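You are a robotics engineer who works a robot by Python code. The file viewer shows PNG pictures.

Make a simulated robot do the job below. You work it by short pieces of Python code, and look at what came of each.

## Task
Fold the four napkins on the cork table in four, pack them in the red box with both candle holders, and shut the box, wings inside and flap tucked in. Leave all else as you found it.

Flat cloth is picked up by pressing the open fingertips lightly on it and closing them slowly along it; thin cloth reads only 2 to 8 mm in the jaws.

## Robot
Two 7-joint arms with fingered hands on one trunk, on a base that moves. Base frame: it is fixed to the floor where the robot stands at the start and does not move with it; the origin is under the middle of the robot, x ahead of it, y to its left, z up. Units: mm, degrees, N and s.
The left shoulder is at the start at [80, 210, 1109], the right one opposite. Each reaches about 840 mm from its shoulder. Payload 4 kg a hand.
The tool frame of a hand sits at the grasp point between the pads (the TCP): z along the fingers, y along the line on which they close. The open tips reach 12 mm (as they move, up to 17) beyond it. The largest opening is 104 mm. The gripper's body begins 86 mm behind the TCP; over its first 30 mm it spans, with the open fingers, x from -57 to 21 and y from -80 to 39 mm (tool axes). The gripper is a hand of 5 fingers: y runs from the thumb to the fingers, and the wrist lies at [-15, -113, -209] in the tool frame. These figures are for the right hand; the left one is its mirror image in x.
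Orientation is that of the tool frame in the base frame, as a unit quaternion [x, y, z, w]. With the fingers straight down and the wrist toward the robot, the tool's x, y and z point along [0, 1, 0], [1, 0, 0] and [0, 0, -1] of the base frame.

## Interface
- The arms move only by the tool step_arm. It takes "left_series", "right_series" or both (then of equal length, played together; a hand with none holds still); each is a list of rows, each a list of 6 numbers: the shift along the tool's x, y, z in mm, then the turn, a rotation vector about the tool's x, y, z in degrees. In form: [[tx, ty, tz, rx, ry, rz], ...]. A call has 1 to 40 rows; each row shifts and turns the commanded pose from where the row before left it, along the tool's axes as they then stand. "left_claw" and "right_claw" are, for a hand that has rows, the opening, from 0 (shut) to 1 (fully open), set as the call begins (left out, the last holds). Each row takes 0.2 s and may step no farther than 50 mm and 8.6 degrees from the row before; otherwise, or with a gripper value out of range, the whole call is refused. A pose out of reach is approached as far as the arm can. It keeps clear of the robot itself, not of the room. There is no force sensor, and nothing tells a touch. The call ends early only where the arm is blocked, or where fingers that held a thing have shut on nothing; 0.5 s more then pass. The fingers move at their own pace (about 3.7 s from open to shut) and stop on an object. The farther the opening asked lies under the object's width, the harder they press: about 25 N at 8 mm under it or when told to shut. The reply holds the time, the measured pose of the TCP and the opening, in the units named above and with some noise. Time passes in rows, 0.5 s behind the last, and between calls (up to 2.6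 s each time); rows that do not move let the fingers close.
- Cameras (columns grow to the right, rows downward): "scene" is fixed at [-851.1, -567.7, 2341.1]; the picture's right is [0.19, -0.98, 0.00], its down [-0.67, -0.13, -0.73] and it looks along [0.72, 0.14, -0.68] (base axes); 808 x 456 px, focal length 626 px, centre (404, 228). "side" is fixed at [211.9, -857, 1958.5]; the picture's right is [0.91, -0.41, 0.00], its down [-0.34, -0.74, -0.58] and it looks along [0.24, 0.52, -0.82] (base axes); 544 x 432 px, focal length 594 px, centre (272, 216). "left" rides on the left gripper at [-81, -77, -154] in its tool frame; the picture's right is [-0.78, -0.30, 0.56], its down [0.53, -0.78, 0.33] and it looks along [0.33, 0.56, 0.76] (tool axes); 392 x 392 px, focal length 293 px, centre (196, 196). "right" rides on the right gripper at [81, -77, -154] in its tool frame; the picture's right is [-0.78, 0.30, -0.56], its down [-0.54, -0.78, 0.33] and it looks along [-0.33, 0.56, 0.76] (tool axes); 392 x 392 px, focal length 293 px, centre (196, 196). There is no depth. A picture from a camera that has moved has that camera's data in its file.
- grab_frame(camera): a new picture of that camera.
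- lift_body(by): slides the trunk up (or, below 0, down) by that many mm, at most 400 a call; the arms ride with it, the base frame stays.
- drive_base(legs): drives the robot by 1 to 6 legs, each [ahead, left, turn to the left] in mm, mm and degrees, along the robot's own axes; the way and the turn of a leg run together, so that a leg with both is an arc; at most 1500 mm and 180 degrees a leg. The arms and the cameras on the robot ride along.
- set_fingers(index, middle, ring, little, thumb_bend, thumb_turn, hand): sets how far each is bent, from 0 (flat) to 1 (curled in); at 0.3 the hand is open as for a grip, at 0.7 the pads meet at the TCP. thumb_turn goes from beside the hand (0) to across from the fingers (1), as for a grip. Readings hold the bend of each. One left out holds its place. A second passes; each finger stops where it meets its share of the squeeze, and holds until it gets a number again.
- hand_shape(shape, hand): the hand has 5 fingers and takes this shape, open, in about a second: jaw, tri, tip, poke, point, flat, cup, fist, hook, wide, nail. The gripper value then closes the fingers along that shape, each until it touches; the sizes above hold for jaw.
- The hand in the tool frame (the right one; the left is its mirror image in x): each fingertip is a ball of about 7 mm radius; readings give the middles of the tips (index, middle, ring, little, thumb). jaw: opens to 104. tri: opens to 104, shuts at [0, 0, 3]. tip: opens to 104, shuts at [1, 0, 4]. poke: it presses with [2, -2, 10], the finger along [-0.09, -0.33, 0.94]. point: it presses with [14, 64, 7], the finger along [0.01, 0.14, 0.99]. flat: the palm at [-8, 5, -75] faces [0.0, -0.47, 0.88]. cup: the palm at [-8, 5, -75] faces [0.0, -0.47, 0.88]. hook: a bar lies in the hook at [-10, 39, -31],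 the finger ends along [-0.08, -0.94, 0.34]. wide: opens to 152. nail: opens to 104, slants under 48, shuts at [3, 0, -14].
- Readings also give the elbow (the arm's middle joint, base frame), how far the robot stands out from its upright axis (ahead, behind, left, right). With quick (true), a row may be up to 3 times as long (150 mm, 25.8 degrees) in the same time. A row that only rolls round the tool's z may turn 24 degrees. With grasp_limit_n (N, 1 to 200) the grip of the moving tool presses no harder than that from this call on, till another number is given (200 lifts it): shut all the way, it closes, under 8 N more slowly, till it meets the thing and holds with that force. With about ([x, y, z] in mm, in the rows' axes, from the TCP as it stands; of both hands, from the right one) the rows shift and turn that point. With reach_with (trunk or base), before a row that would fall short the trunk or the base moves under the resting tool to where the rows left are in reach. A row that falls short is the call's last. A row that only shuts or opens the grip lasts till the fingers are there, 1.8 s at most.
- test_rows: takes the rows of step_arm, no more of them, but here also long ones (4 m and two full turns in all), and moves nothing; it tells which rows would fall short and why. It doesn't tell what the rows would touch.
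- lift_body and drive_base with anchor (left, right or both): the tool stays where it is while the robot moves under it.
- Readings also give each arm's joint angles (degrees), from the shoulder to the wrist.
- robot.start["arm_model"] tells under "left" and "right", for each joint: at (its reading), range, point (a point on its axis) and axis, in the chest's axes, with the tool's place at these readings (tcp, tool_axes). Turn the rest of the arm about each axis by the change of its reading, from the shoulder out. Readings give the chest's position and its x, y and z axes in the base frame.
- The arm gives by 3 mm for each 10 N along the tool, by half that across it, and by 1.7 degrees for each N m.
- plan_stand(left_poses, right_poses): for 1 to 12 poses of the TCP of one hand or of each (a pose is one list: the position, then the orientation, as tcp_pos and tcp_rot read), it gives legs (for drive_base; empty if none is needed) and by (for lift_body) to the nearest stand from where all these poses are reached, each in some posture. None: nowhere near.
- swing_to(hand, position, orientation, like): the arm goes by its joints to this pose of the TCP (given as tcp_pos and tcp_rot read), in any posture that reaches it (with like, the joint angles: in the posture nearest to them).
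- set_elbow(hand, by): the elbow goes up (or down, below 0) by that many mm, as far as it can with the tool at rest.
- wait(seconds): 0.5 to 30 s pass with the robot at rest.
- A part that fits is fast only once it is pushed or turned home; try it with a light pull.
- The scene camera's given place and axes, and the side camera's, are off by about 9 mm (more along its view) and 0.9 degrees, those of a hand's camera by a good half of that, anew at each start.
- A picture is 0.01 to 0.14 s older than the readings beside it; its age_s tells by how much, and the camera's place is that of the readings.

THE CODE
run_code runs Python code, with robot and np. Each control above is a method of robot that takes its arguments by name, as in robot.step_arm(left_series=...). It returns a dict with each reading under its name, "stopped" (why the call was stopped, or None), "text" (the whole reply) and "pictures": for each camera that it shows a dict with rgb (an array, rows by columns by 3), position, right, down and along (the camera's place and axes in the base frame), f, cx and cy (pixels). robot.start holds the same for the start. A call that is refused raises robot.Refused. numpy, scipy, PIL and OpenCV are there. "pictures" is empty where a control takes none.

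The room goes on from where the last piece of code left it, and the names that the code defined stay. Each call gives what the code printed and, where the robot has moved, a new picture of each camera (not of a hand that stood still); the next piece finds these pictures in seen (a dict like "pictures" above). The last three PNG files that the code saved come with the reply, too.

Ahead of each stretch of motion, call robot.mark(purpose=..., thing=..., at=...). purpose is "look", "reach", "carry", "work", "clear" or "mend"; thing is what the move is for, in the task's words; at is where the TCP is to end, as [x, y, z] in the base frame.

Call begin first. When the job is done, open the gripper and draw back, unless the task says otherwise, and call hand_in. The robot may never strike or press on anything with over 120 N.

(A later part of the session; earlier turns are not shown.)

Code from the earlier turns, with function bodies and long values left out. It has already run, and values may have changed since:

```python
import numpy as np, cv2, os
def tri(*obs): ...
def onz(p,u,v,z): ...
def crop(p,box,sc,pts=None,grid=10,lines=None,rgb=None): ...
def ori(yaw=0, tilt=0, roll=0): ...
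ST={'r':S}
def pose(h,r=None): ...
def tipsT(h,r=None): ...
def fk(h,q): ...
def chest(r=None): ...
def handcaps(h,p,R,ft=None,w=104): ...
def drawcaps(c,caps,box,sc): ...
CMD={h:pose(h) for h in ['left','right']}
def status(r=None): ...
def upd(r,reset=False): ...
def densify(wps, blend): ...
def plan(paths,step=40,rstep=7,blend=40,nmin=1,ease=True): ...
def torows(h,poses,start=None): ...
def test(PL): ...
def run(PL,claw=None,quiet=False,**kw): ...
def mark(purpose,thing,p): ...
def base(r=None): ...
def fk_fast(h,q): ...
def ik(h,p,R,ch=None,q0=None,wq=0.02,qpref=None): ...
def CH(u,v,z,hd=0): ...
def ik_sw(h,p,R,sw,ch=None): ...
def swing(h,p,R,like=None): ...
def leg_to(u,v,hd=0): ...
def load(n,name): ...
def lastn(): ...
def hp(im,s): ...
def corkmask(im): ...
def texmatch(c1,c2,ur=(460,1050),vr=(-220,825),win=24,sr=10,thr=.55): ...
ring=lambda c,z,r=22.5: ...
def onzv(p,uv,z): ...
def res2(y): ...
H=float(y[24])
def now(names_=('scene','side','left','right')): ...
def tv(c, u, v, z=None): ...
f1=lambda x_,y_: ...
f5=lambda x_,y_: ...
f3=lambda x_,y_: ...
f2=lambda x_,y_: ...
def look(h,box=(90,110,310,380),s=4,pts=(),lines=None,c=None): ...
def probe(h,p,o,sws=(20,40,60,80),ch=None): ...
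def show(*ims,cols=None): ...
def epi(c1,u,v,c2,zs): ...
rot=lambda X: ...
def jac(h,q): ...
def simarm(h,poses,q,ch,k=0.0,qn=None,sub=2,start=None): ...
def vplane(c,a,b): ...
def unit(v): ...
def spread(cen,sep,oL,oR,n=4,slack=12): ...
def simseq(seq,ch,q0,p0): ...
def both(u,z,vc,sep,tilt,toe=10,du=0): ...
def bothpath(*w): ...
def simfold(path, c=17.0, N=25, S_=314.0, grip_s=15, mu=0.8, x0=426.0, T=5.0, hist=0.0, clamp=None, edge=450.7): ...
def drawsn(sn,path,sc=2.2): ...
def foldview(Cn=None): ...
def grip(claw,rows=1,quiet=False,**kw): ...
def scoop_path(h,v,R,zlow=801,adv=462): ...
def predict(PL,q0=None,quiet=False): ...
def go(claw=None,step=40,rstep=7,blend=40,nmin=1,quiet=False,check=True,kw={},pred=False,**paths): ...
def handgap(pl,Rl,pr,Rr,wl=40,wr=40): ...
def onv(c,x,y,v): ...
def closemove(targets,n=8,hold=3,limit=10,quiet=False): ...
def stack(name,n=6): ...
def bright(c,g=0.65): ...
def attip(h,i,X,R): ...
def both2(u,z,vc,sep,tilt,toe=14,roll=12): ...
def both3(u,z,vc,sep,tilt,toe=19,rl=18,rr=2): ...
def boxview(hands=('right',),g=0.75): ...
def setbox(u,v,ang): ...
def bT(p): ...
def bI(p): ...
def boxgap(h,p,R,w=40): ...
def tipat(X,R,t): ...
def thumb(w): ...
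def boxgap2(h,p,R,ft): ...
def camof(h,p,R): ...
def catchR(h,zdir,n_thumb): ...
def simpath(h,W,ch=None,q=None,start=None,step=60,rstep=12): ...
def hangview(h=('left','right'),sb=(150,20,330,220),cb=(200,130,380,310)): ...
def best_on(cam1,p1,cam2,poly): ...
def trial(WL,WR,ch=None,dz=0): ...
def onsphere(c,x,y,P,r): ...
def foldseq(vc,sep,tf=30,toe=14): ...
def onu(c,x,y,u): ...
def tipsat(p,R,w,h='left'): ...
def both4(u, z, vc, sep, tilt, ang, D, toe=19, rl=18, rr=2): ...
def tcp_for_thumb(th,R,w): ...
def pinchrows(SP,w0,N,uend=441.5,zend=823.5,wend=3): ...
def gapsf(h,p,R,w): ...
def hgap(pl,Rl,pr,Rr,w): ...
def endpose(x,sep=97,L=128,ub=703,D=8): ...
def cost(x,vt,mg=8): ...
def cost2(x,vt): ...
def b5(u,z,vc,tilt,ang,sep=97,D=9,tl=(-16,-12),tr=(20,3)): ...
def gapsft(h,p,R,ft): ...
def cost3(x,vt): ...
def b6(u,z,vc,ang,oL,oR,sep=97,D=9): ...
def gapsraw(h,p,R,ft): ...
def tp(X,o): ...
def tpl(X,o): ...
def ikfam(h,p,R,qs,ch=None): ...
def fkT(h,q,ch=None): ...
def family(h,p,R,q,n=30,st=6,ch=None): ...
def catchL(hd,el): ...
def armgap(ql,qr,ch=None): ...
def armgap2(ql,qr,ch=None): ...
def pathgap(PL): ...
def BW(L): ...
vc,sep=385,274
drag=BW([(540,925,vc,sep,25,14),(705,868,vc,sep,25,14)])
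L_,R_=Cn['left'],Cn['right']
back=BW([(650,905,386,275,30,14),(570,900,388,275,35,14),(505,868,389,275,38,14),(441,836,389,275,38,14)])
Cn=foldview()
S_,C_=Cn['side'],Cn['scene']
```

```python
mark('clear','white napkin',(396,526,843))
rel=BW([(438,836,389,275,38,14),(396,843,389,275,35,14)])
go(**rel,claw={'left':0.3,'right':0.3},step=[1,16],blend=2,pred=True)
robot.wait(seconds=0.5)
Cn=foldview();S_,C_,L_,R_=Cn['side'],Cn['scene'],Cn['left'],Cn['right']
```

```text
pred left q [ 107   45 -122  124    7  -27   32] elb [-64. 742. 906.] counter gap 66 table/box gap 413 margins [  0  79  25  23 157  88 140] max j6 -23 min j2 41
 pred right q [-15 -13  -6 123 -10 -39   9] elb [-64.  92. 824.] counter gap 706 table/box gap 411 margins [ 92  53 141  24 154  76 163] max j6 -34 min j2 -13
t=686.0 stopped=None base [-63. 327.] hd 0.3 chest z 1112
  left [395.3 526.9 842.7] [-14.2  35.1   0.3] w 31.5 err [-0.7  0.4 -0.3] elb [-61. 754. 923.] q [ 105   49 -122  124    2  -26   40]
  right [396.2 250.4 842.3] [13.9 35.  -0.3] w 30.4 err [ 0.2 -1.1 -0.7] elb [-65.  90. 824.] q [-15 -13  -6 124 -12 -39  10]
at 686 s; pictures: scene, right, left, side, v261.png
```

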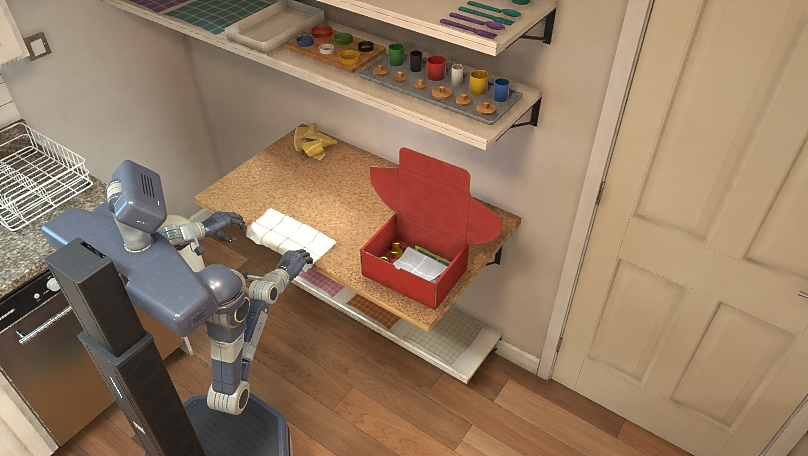

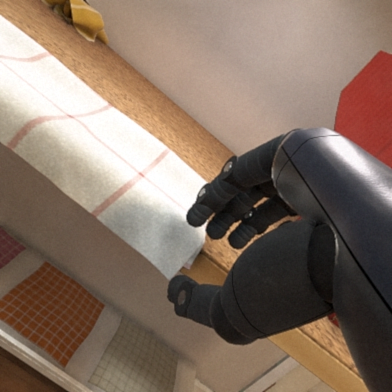

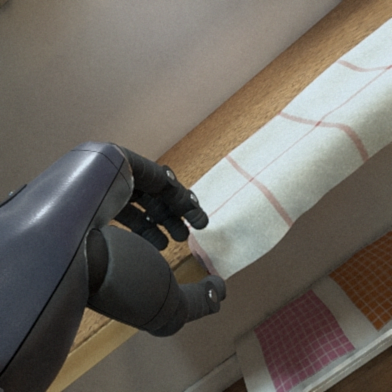

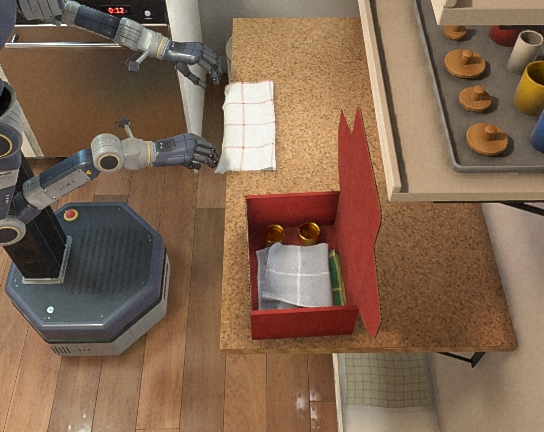

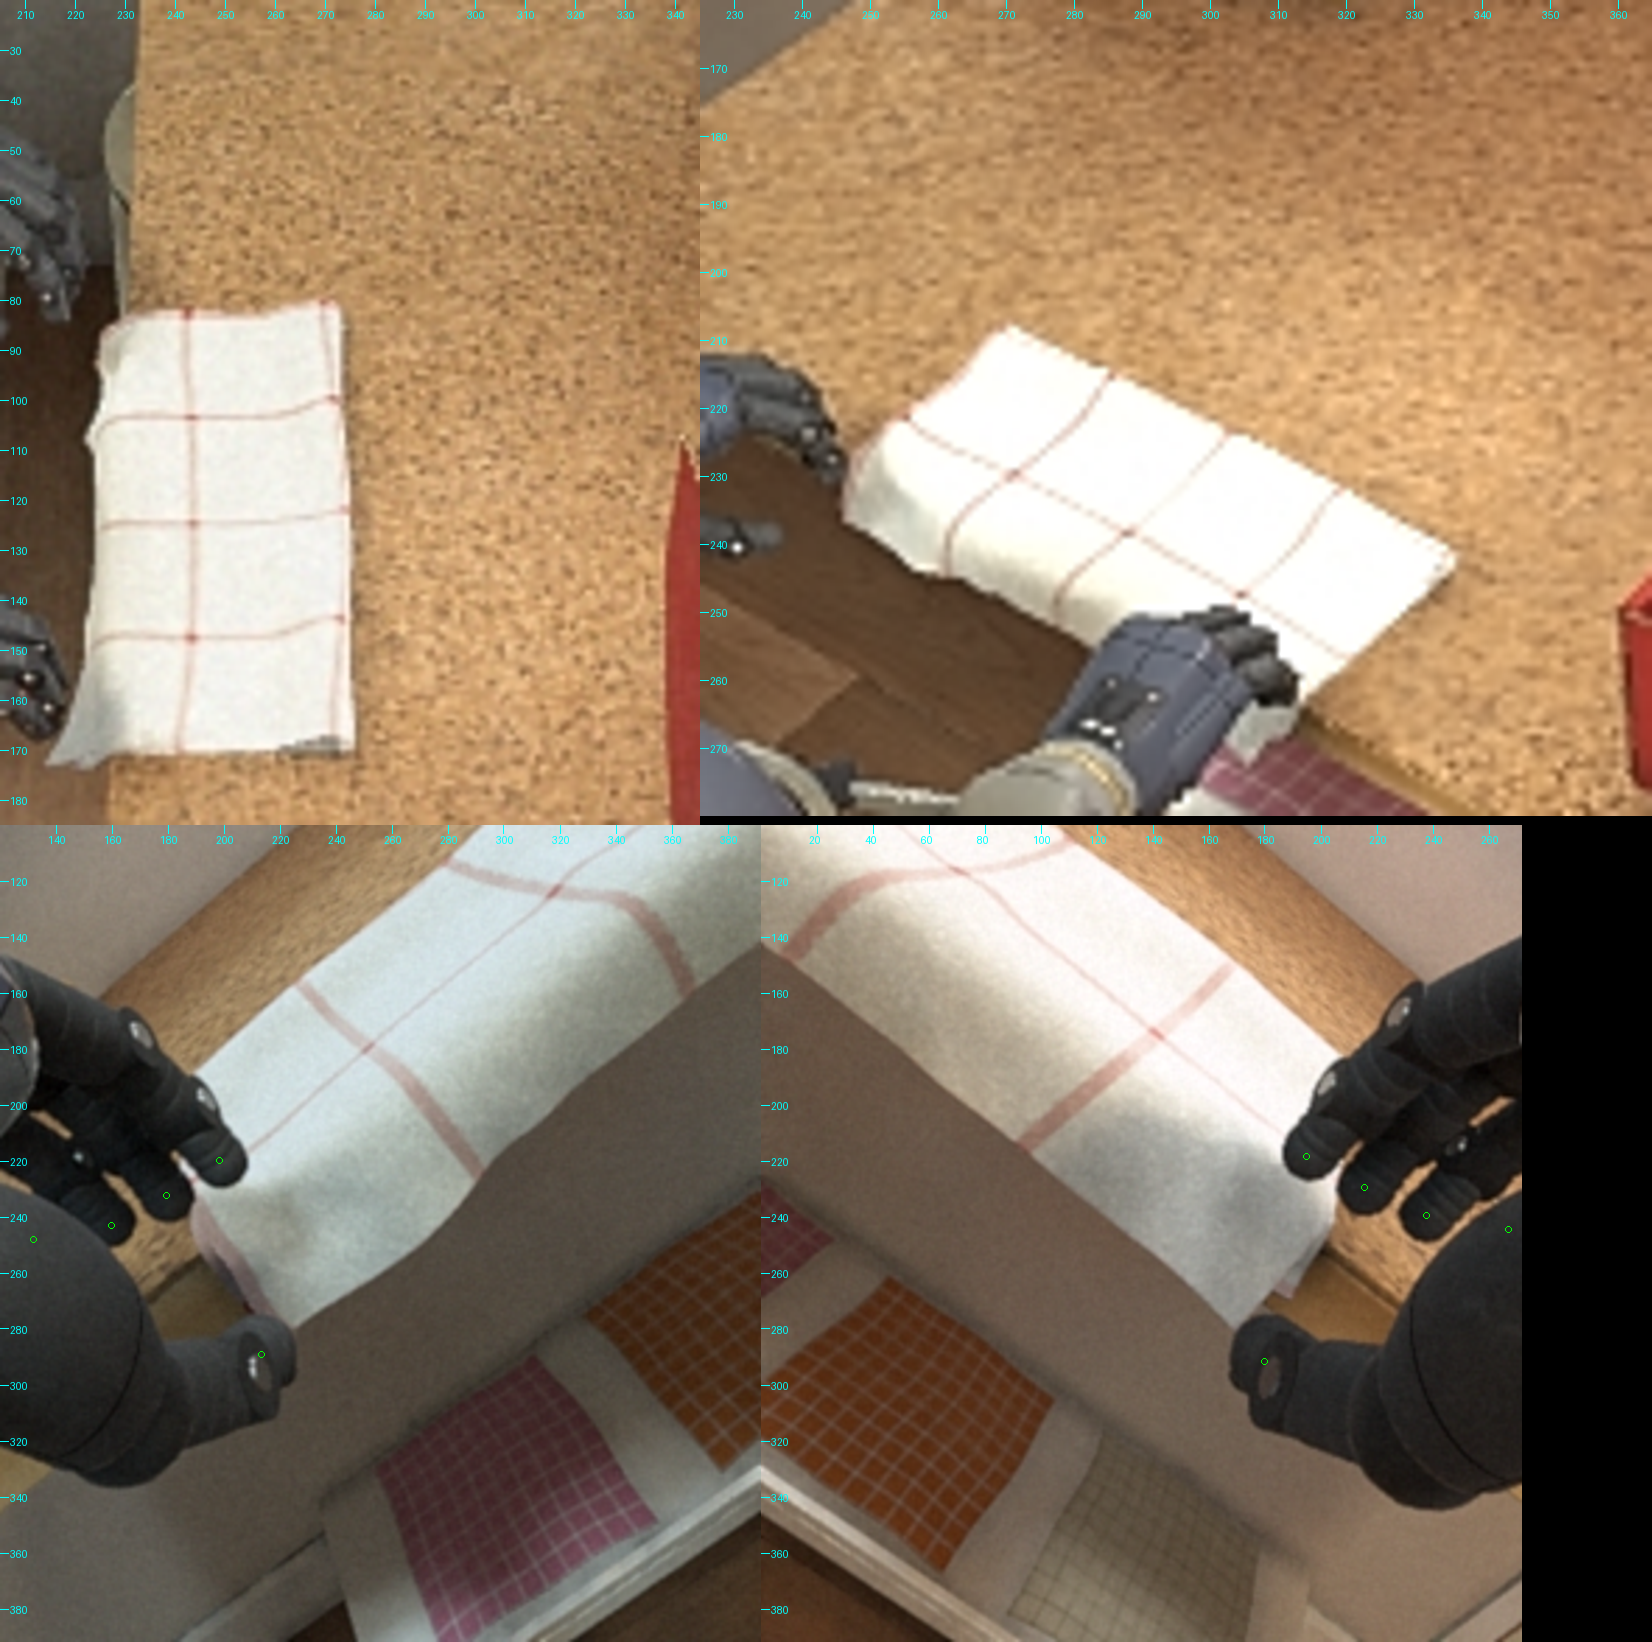

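```python
print('top tip',tri((S_,214,173),(R_,170,281),(C_,305,273)),'bottom tip',tri((S_,222.5,174),(R_,188.5,268.5)))
print('F_R',onz(S_,275.7,170,H+6),'F_L',onz(S_,273,81,H+10),'edge',onz(S_,230,170.7,H+4))
print('lip',tri((R_,95,216),(S_,222.5,149)),tri((L_,292,225),(C_,261.3,244.7)))
q0={h:ST['r'][h+'_joint angles'] for h in CMD};p0=dict(CMD)
R=ori(8,48,0)
seq=[('clear',dict(right=[((392,190,880),ori(14,28,10)),((406,69,984),ori(10,16,45))],left=[((385,420,850),ori(-6,38,0)),(tcp_for_thumb((378,253,785),R,56),R)])),
('under',dict(left=[(tcp_for_thumb((405,252,772),R,56),R),(tcp_for_thumb((443,252,775),R,56),R)])),
('close',dict(left=[(tcp_for_thumb((436,252,822),R,3),R)])),
('lift',dict(left=[((450,262,875),ori(3,42,0)),((460,285,945),ori(-7,32,0)),((480,335,1062),ori(0,20,0))])),
('catch',dict(right=[((405,184,964),ori(8,20,57)),((411,255,993),ori(-8,25,58)),((449,302,962),ori(-27,9,61))]))]
simseq(seq,chest(),q0,p0);
```

```text
top tip (array([416.6, 243.3, 800.3]), [0.6, 1.4, 1.9]) bottom tip (array([438.8, 234.5, 806.4]), [0.6, 0.6])
F_R [570.8 230.9 825.3] F_L [568.3 542.2 829.3] edge [458.7 231.6 823.3]
lip (array([434.3, 317.2, 799.3]), [4.8, 4.8]) (array([433.5, 465.7, 791.5]), [0.3, 0.3])
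clear    right q [  16   36   30  108   52 -114    4] elb [177  80 861] minz 812 maxv 123 marg [ 91  54 117  18 112   1 163] j6max -42 j2min -12
clear    left  q [  90  -13 -147   86  -89  -66   80] elb [  6 486 815] minz 811 maxv 735 marg [ 0 53  0 20 75 49 92] j6max -30 j2min -13
under    left  q [ 100  -20 -144   76  -93  -54   83] elb [ 21 447 824] minz 816 maxv 480 marg [ 7 46  1 63 71 51 89] j6max -54 j2min -20
close    left  q [  95  -19 -144   83  -90  -58   77] elb [ 13 454 822] minz 822 maxv 454 marg [12 47  3 64 74 57 95] j6max -58 j2min -19
lift     left  q [ 107  -66 -135  100  -59  -80  -12] elb [ 82 276 977] minz 823 maxv 451 marg [  0   0   4  40  80  35 103] j6max -54 j2min -66
catch    right q [-35  13  13 122 -11 -65  74] elb [ 54 147 816] minz 812 maxv 147 marg [ 72  72 115  14 111   4  98] j6max -64 j2min 6
at 686 s; pictures: none, as the robot has not moved
```

```python
def endq(h,W,q=None):
    Qs,E,mg,err=simpath(h,W,q=q,step=35,rstep=7);return Qs,E,mg,err
pre=(tcp_for_thumb((380,253,790),R,56),R);un=[(tcp_for_thumb((405,252,772),R,56),R),(tcp_for_thumb((443,252,775),R,56),R)]
res=[]
for u1 in (440,480,520):
  for v1 in (430,350):
    for z1 in (880,930,980):
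      for o1 in ((0,20,0),(10,30,0),(-10,25,0)):
        W=[((u1,v1,z1),ori(*o1)),((430,275,865),ori(8,38,0)),pre]+un
        Qs,E,mg,err=endq('left',W);Lh=sum(np.linalg.norm(np.array(a[0])-b[0]) for a,b in zip([CMD['left']]+W,W))
        if Qs[-1][1]>10 and Qs[-1][0]<40: res.append((Lh,u1,v1,z1,o1,Qs[-1].round(0).astype(int),mg.round(0).astype(int),E[:,1].max().round(0)))
for x in sorted(res,key=lambda a:a[0])[:10]: print(x)
```

```text
(np.float64(389.09251254444706), 440, 350, 880, (0, 20, 0), array([ -8,  33, -74,  76, -53, -85,  92]), array([ 11,  84,  29,  21, 107,  22,  80]), np.float64(731.0))
(np.float64(389.09251254444706), 440, 350, 880, (-10, 25, 0), array([ -8,  33, -73,  76, -54, -85,  92]), array([ 11,  83,  29,  22, 106,  23,  80]), np.float64(738.0))
(np.float64(394.70102630779655), 440, 430, 880, (0, 20, 0), array([ -7,  35, -78,  76, -51, -87,  94]), array([ 16,  85,  35,  21, 110,  20,  78]), np.float64(731.0))
(np.float64(394.70102630779655), 440, 430, 880, (-10, 25, 0), array([ -7,  35, -76,  76, -52, -86,  93]), array([ 14,  81,  33,  22, 109,  21,  79]), np.float64(744.0))
(np.float64(416.6482801308107), 480, 350, 880, (0, 20, 0), array([ -7,  35, -77,  76, -51, -87,  94]), array([ 13,  84,  31,  22, 110,  20,  78]), np.float64(733.0))
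(np.float64(416.6482801308107), 480, 350, 880, (-10, 25, 0), array([ -7,  34, -76,  76, -52, -86,  93]), array([ 12,  82,  31,  23, 108,  21,  79]), np.float64(741.0))
(np.float64(423.0651678243617), 480, 430, 880, (0, 20, 0), array([ -7,  37, -80,  76, -49, -88,  95]), array([ 16,  83,  36,  23, 112,  19,  77]), np.float64(737.0))
(np.float64(423.0651678243617), 480, 430, 880, (10, 30, 0), array([ -8,  34, -75,  76, -53, -86,  93]), array([ 10,  86,  31,  23, 108,  22,  79]), np.float64(711.0))
(np.float64(423.0651678243617), 480, 430, 880, (-10, 25, 0), array([ -7,  36, -79,  76, -50, -87,  94]), array([ 15,  80,  34,  24, 111,  20,  78]), np.float64(748.0))
(np.float64(427.7157449913279), 440, 350, 930, (0, 20, 0), array([ -7,  36, -79,  76, -49, -88,  94]), array([ 12,  81,  31,  19, 111,  17,  78]), np.float64(736.0))
at 686 s; pictures: none, as the robot has not moved
```

```python
R=ori(8,48,0)
WL=[((440,410,880),ori(-2,22,0)),((428,280,865),ori(8,38,0)),(tcp_for_thumb((378,252,790),R,56),R),(tcp_for_thumb((402,251,771),R,56),R),(tcp_for_thumb((443,251,772),R,56),R)]
WR=[((398,150,915),ori(13,27,18)),((406,80,975),ori(10,22,42))]+[((406,72,982),ori(10,22,45))]*3
PL=plan(dict(left=WL,right=WR),[38,38,25,18,14],7,25);pathgap(PL)
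print([int(hgap(a[0],a[1],b[0],b[1],50)) for a,b in zip(PL['left'],PL['right'])])
mark('reach','white napkin',tcp_for_thumb((436,251,822),R,3))
go(left=WL,right=WR,claw={'left':0.54,'right':0.37},step=[38,38,25,18,14],blend=25,pred=True)
Cn={k:stack(k,3) for k in ('side','left')}
show(crop(Cn['side'],(190,120,290,200),8),look('left',(100,130,330,360),3.5,c=bright(Cn['left'],.9)))
```

```text
[137, 133, 131, 132, 133, 142, 122, 76, 46, 27, 32, 36, 41, 45, 48] worst pair (9, 0)
[147, 143, 141, 142, 144, 134, 114, 115, 135, 156, 153, 147, 139, 133, 131]
 pred left q [ -8  34 -75  76 -53 -85  93] elb [180. 532. 859.] counter gap 62 table/box gap 201 margins [  7  80  28  21 107  22  79] max j6 -35 min j2 26
 pred right q [  14   31   31  112   54 -107    4] elb [154.  92. 846.] counter gap 685 table/box gap 224 margins [ 93  54 116  17 110   8 163] max j6 -43 min j2 -12
t=690.8 stopped=None base [-63. 327.] hd 0.3 chest z 1112
  left [462.8 252.4 803.3] [ 7.7 48.4  0.1] w 55.9 err [-1.5 -1.6  2.2] elb [191. 535. 866.] q [ -6  36 -80  77 -50 -88  94]
  right [406.6  71.2 981.6] [10.2 21.9 45.1] w 38.0 err [ 0.6 -0.8 -0.4] elb [153.  87. 844.] q [  15   30   30  113   54 -107    5]
at 691 s; pictures: scene, right, left, side, v262.png
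```

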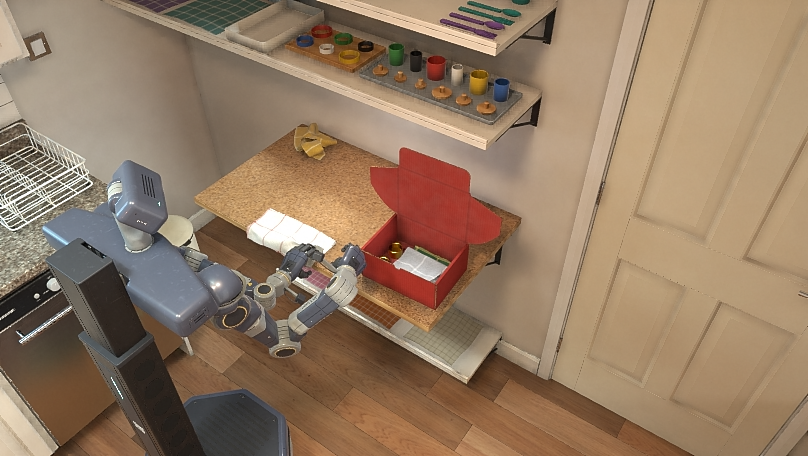

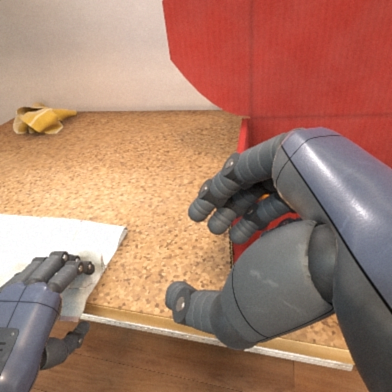

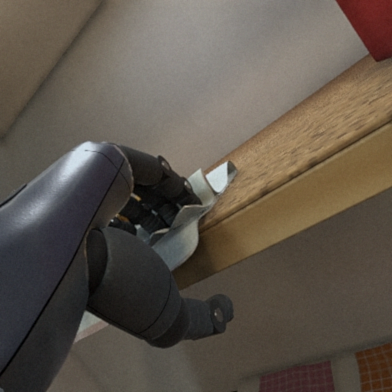

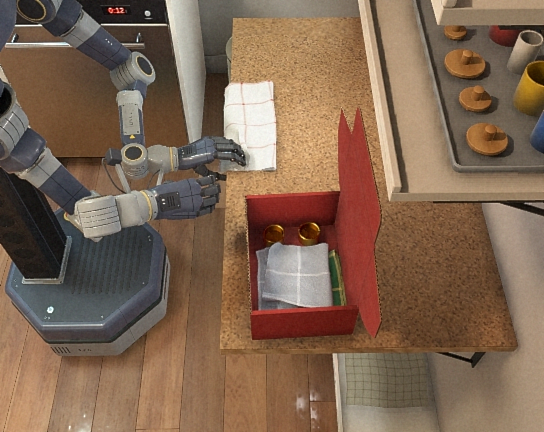

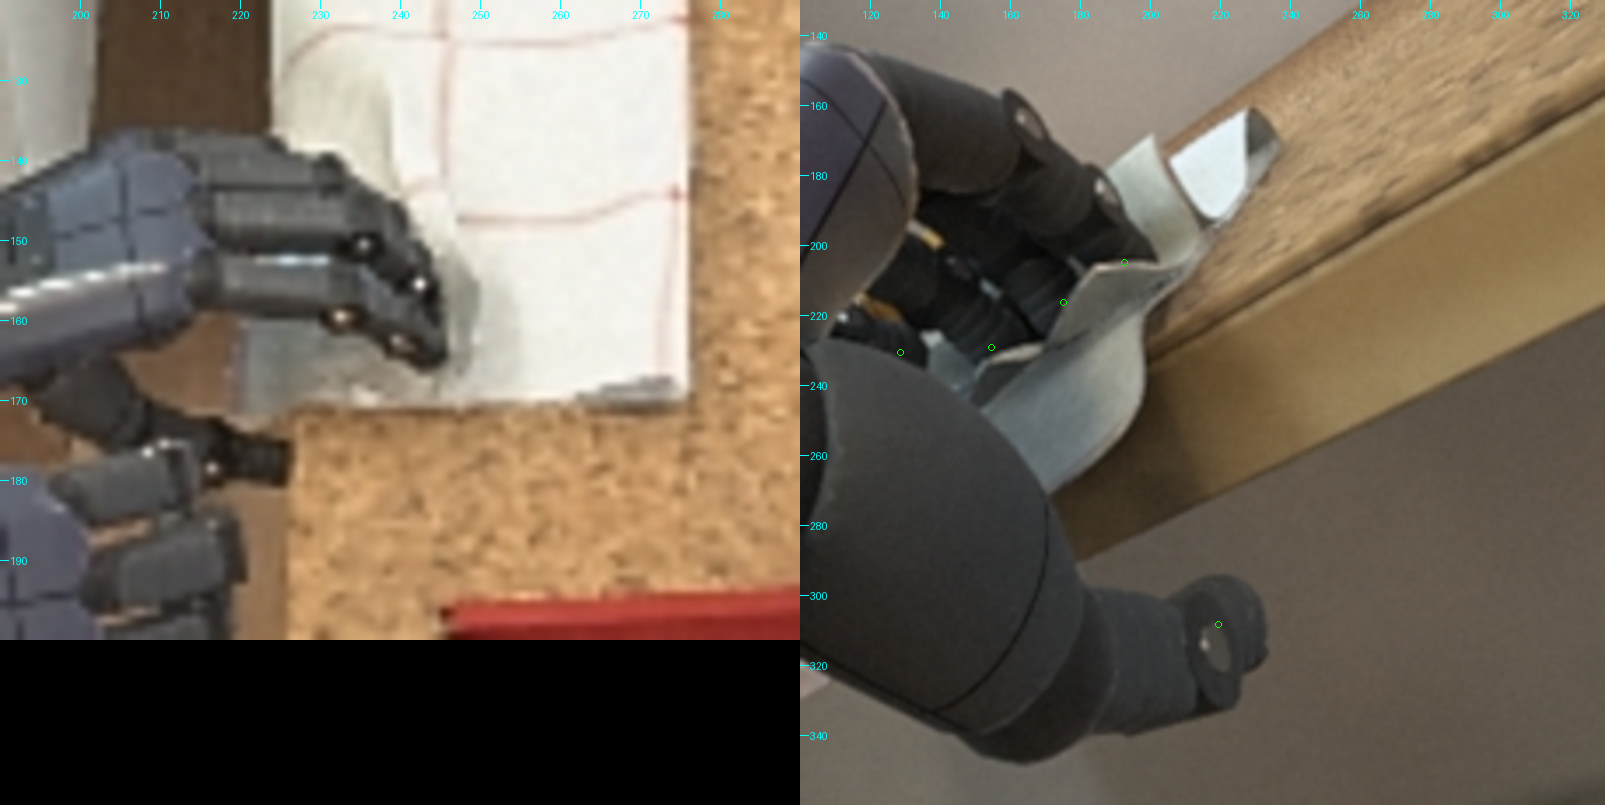

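```python
Cn={k:stack(k,4) for k in ('side','left','right','scene')};S_,C_,L_,R_=Cn['side'],Cn['scene'],Cn['left'],Cn['right']
print(tipsT('left').round(1))
show(crop(bright(R_,1.3),(20,210,150,350),7,grid=10),crop(S_,(210,120,280,185),12),crop(bright(L_,.75),(120,150,250,290),6.5,grid=10),cols=2)
```

```text
[[489.9 250.1 827.9]
 [488.  266.6 827.9]
 [481.8 283.6 829.1]
 [472.9 296.2 839.9]
 [441.5 250.  774.3]]
at 691 s; pictures: v263.png
```

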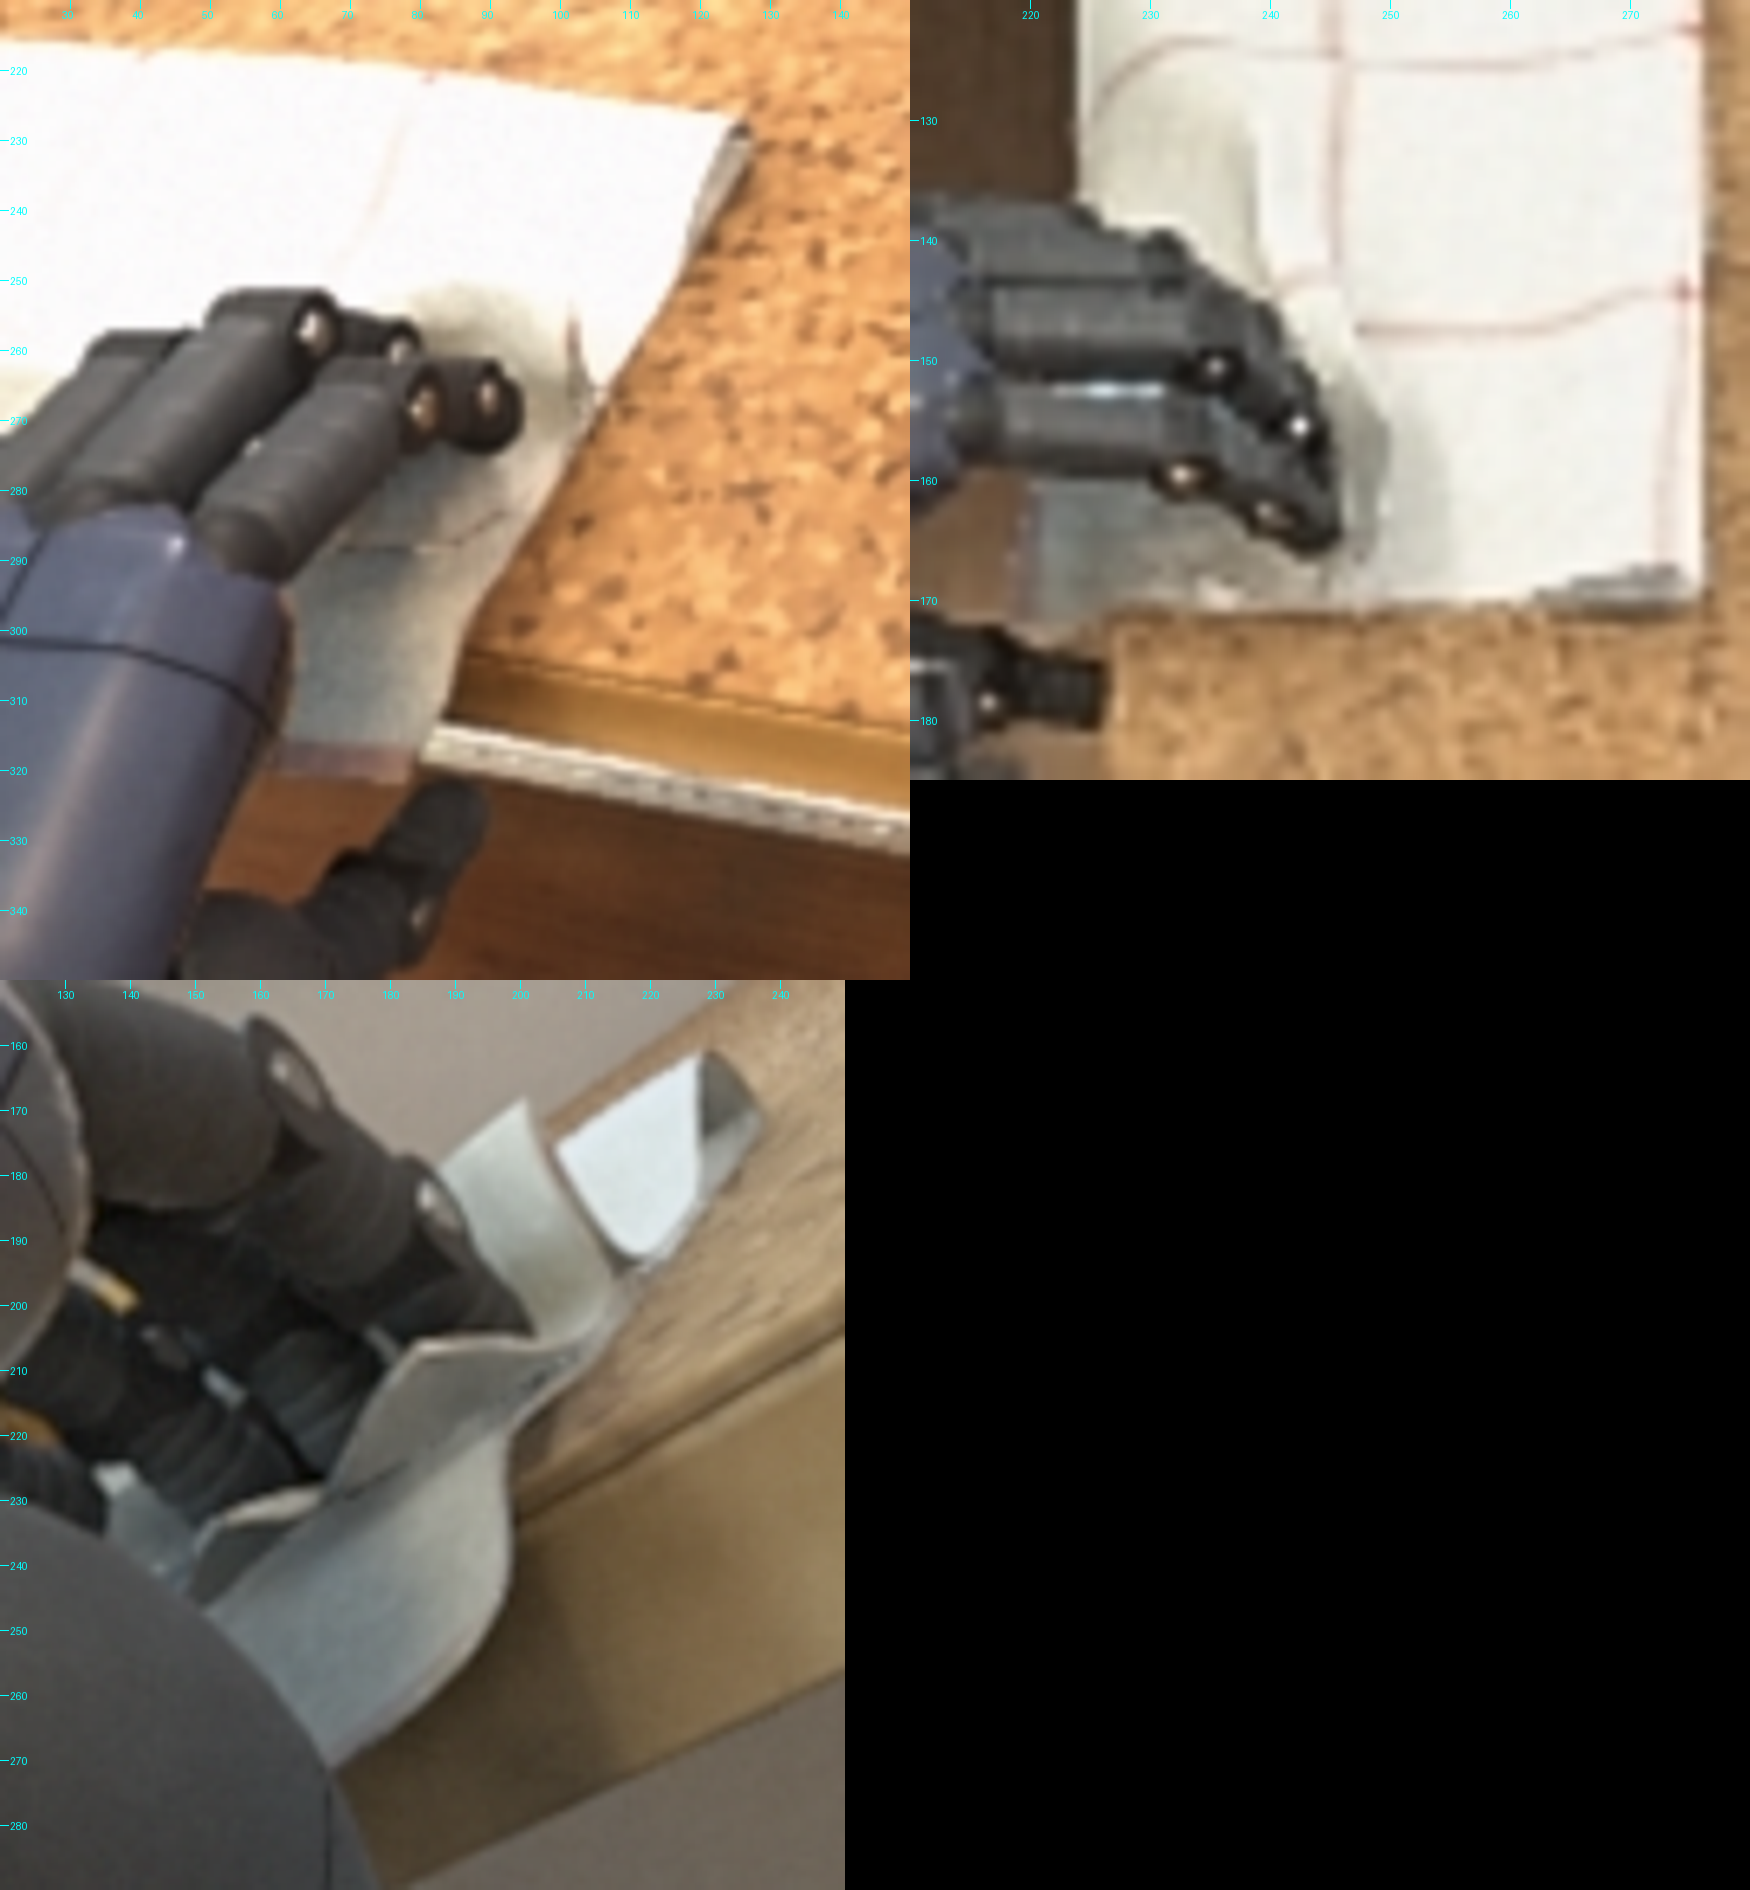

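```python
p,R=CMD['left']
mark('mend','white napkin',p+[-40,0,0.5])
go(left=[(p+[-12,0,1.2],R),(p+[-32,0,1.2],R),(p+[-40,0,0.3],R)],step=10,blend=5)
Cn={k:stack(k,4) for k in ('side','left','right','scene')};S_,C_,L_,R_=Cn['side'],Cn['scene'],Cn['left'],Cn['right']
print(tipsT('left').round(1))
show(crop(bright(R_,1.3),(10,210,150,360),6,grid=10),crop(S_,(205,120,280,185),11),crop(bright(L_,.75),(120,150,270,290),6,grid=10),cols=2)
```

```text
t=692.5 stopped=None base [-63. 327.] hd 0.3 chest z 1112
  left [425.  253.3 803.1] [ 7.8 48.3  0.1] w 56.9 err [ 0.7 -0.7  1.7] elb [177. 538. 858.] q [ -6  32 -83  82 -53 -93  93]
  right [406.9  71.3 981.4] [10.2 21.9 45.1] w 38.0 err [ 0.9 -0.7 -0.6] elb [153.  88. 845.] q [  15   30   30  113   54 -107    5]
[[452.1 251.  827.6]
 [450.3 267.5 827.7]
 [444.  284.5 828.9]
 [435.1 297.1 839.7]
 [403.7 251.  774.1]]
at 693 s; pictures: scene, left, side, v264.png
```

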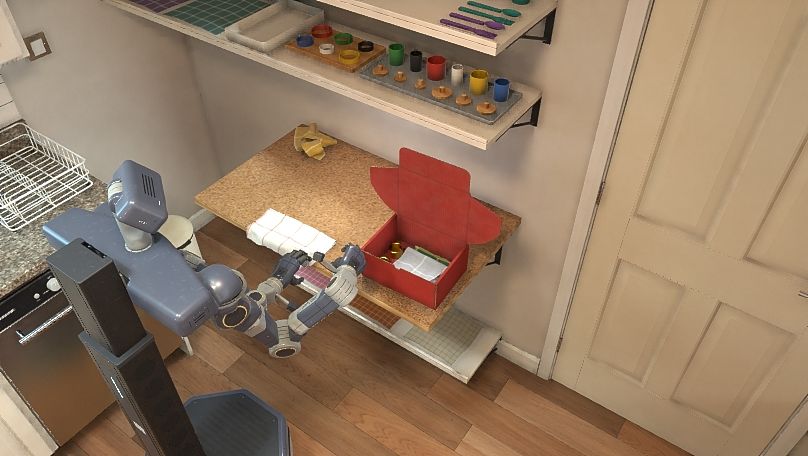

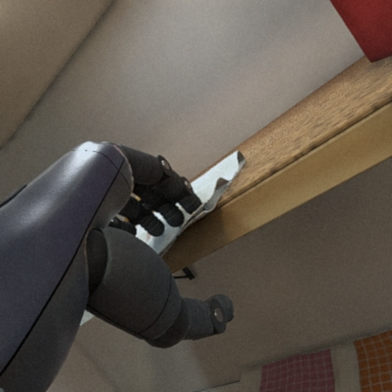

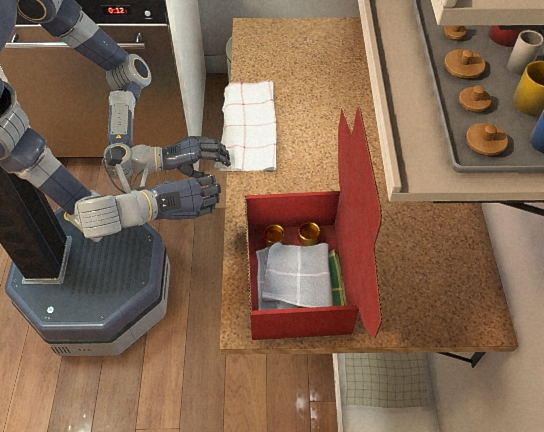

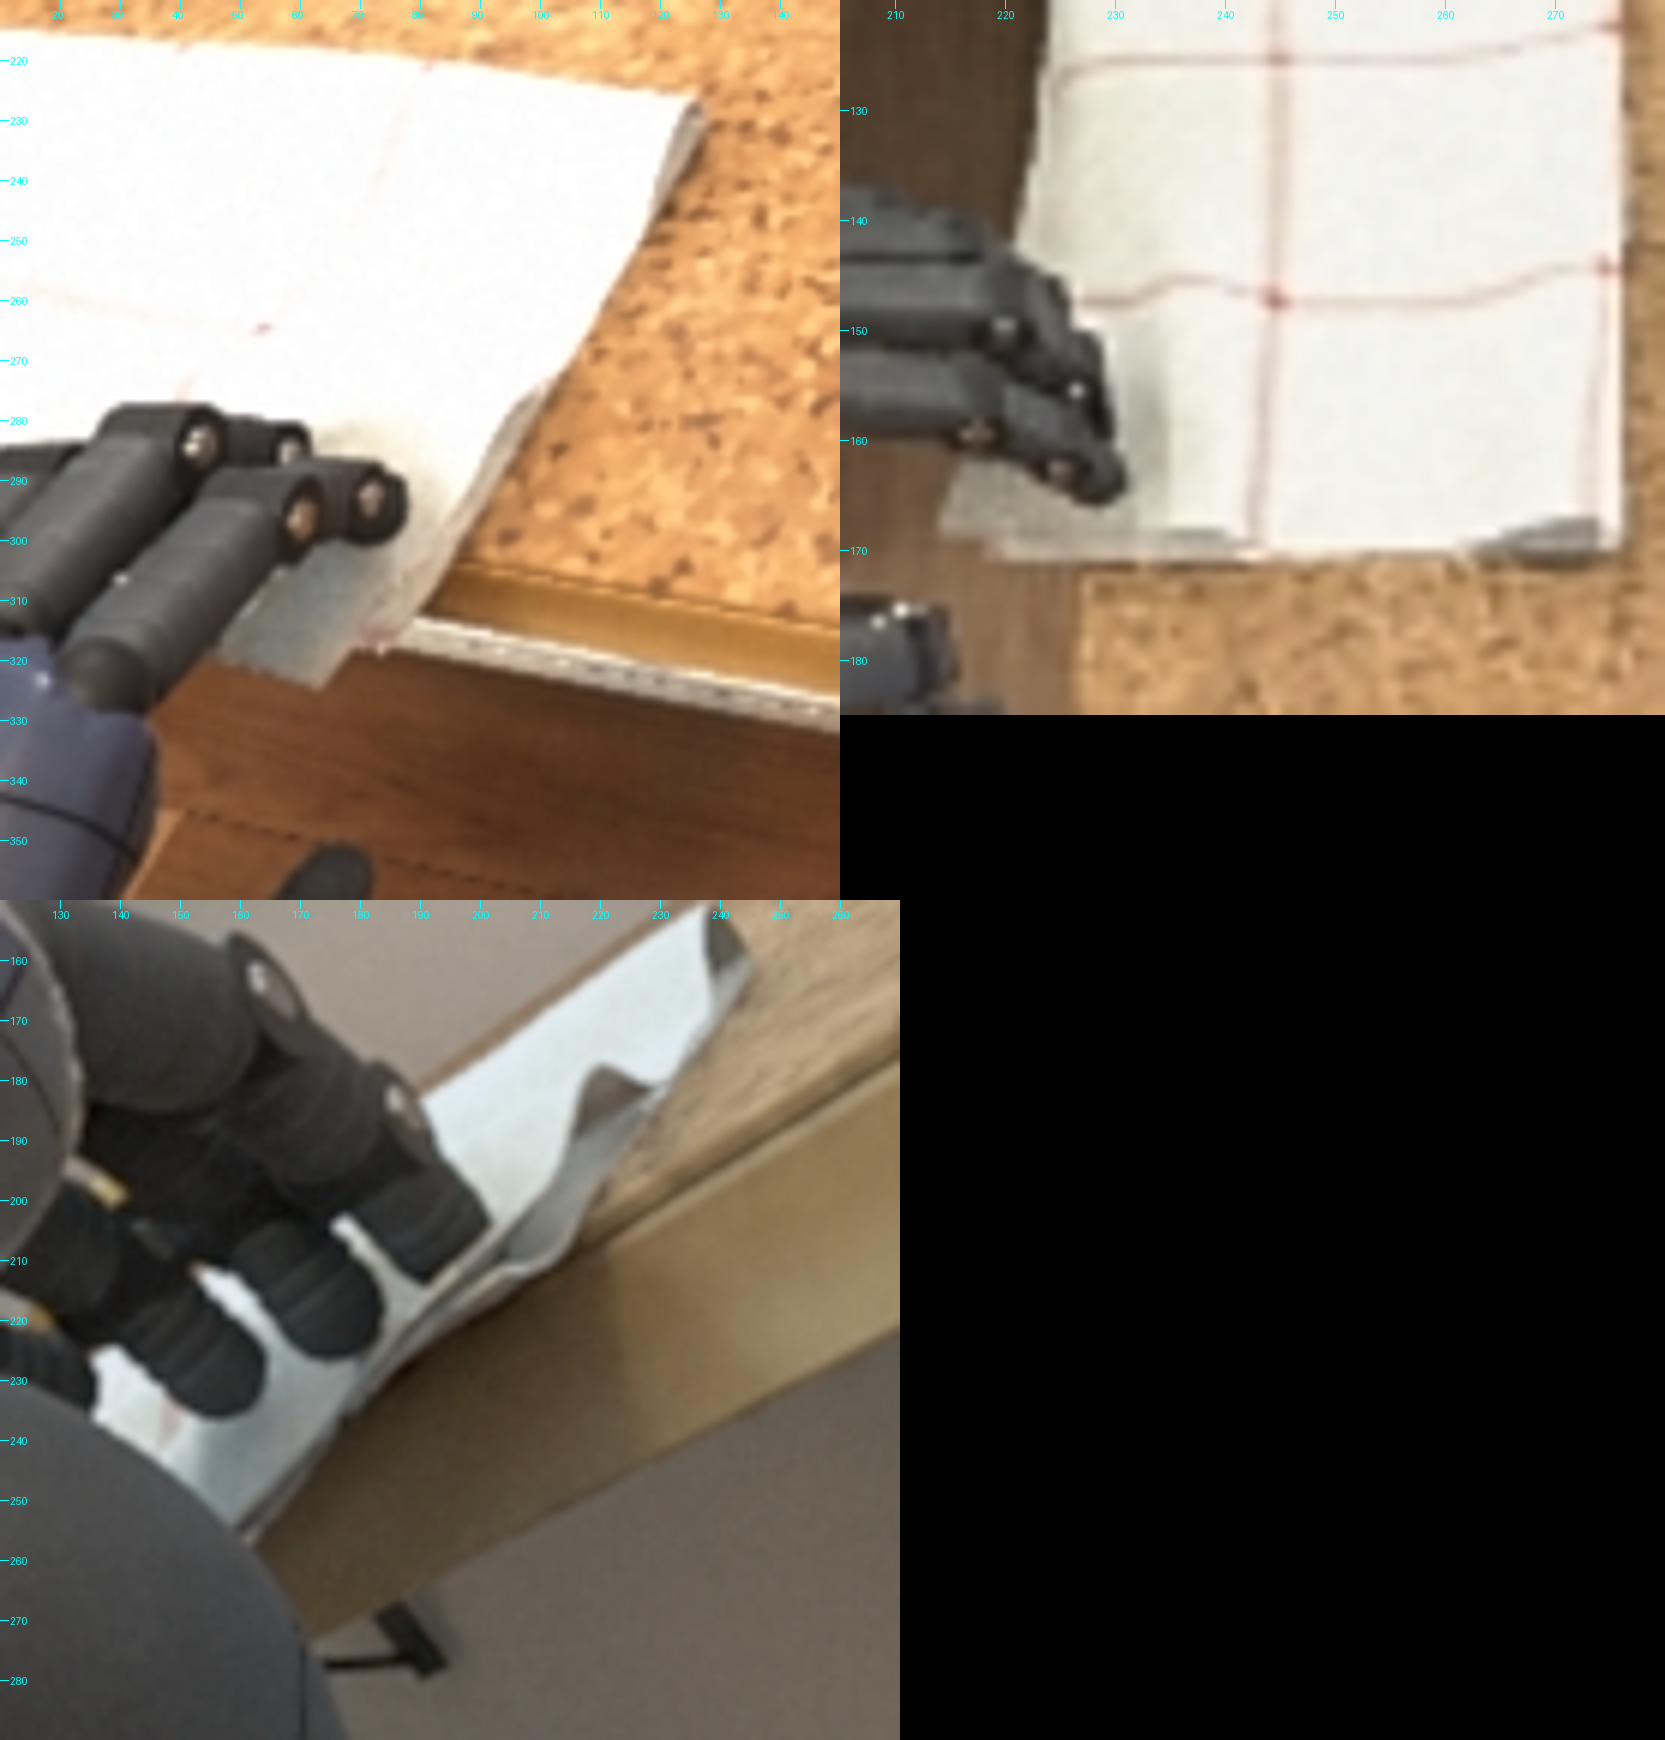

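```python
R=CMD['left'][1];w0=56.9;ps=[]
us=[404,416,430,436,437,437,437.5,438,438,438,438,438];zs=[783,790,796,802,807,812,816,819.5,822,823,823,823]
for k in range(12):
    w=max(3,w0-5.6*(k+1));ps.append((tcp_for_thumb((us[k],250.5,zs[k]),R,w),R))
print([round(tipsat(p,R,max(3,w0-5.6*(k+1)))[0][2]) for k,(p,_) in enumerate(ps)])
mark('reach','white napkin',ps[-1][0])
run({'left':ps},{'left':0},grasp_limit_n=10)
Cn={k:stack(k,3) for k in ('left','right')}
show(crop(bright(Cn['right'],1.3),(0,200,150,360),5,grid=10),look('left',(120,150,290,310),5,c=bright(Cn['left'],.75)))
```

```text
[832, 834, 836, 838, 839, 840, 840, 839, 837, 836, 836, 836]
t=696.2 stopped=None base [-63. 327.] hd 0.3 chest z 1111
  left [441.  252.2 831.7] [ 7.7 47.8  0.3] w 2.9 err [-0.7  1.2 -0.7] elb [193. 536. 867.] q [ -6  36 -81  84 -49 -93  89]
  right [406.9  71.1 981.4] [10.2 21.9 45.1] w 38.0 err [ 0.9 -0.9 -0.6] elb [154.  87. 844.] q [  15   30   30  113   54 -107    5]
at 696 s; pictures: scene, left, side, v265.png
```

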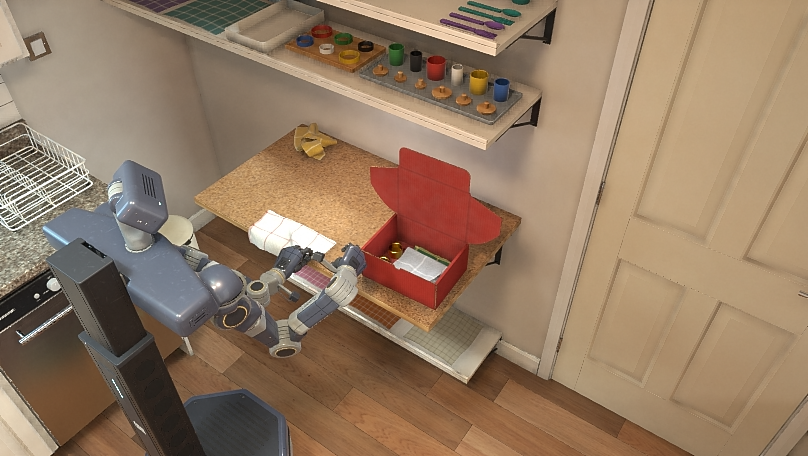

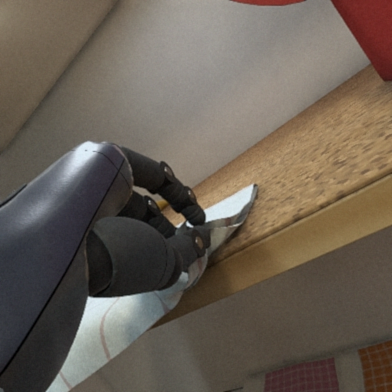

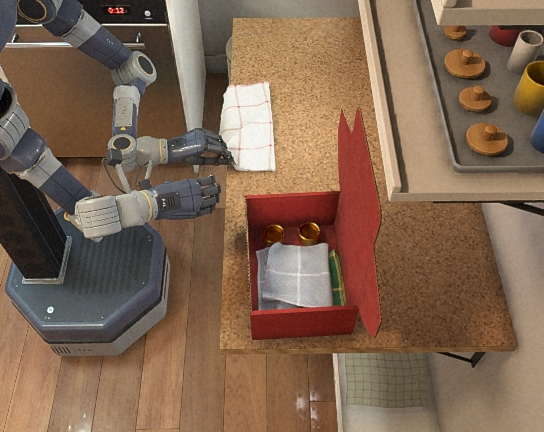

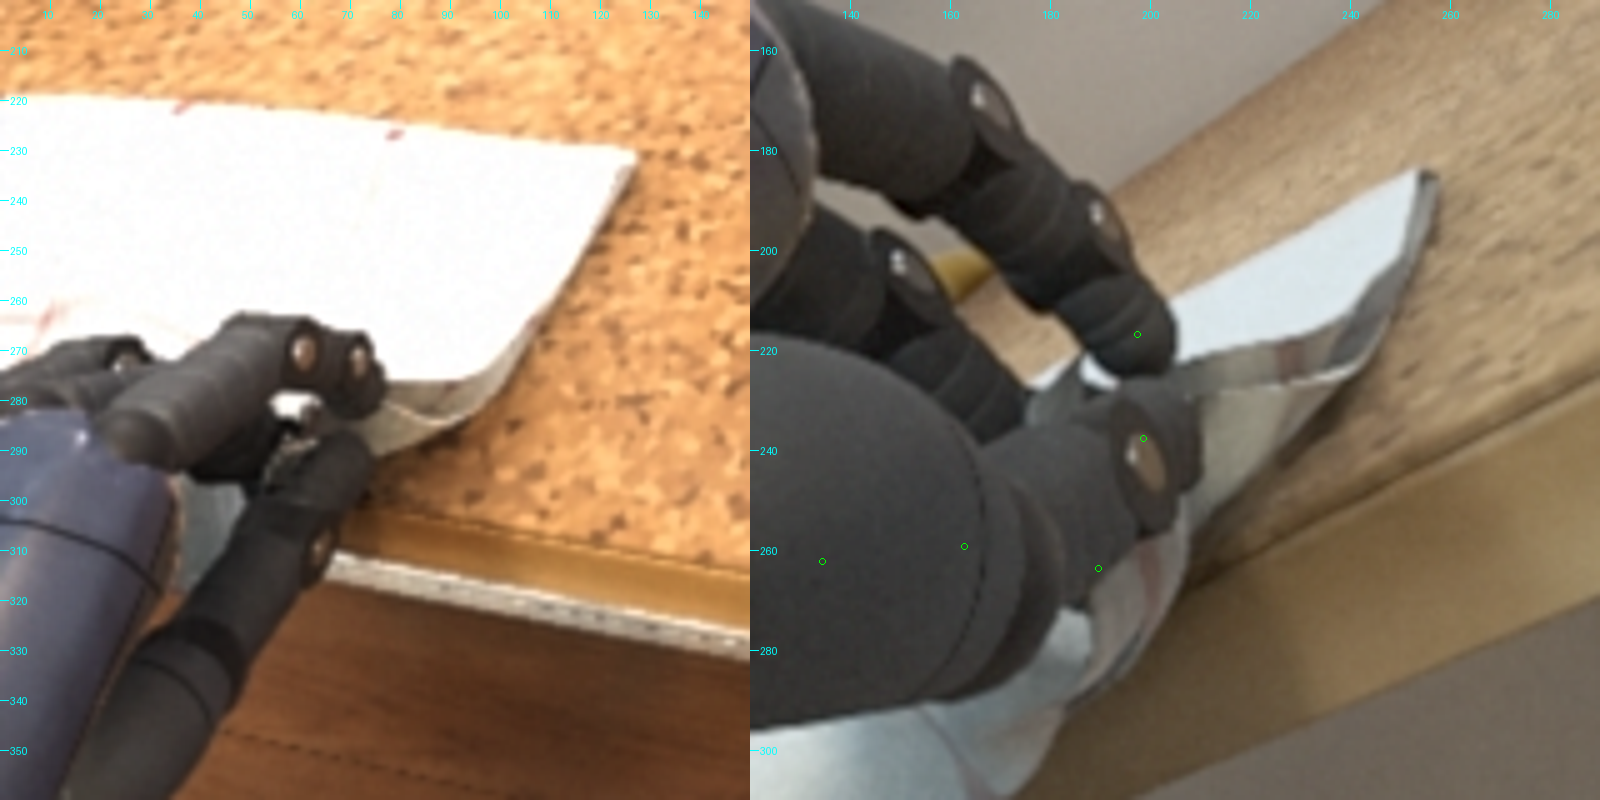

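```python
r=ST['r'];print(r['left_fingertips'],r['left_bend'],r['left_grip_width']);print(tipsT('left').round(1))
Cn={k:stack(k,5) for k in ('side','left','right','scene')};S_,C_,L_,R_=Cn['side'],Cn['scene'],Cn['left'],Cn['right']
show(crop(S_,(195,70,290,185),8),crop(C_,(240,200,345,285),9),crop(bright(L_,.7),(40,170,270,392),3.8,grid=20),crop(bright(R_,.8),(0,250,120,350),8,grid=10),cols=2)
```

```text
[[-6.3, 25.4, 3.4], [11.2, -1.3, 4.2], [28.3, 10.0, 0.2], [42.7, 12.7, -12.4], [-4.1, 8.8, -1.0]] [0.57, 0.72, 0.68, 0.68, 0.7, 1.0] 2.9
[[461.3 248.5 848.2]
 [441.7 263.6 828. ]
 [444.  281.1 839.1]
 [434.6 294.3 849.7]
 [446.7 248.8 838.9]]
at 696 s; pictures: v266.png
```

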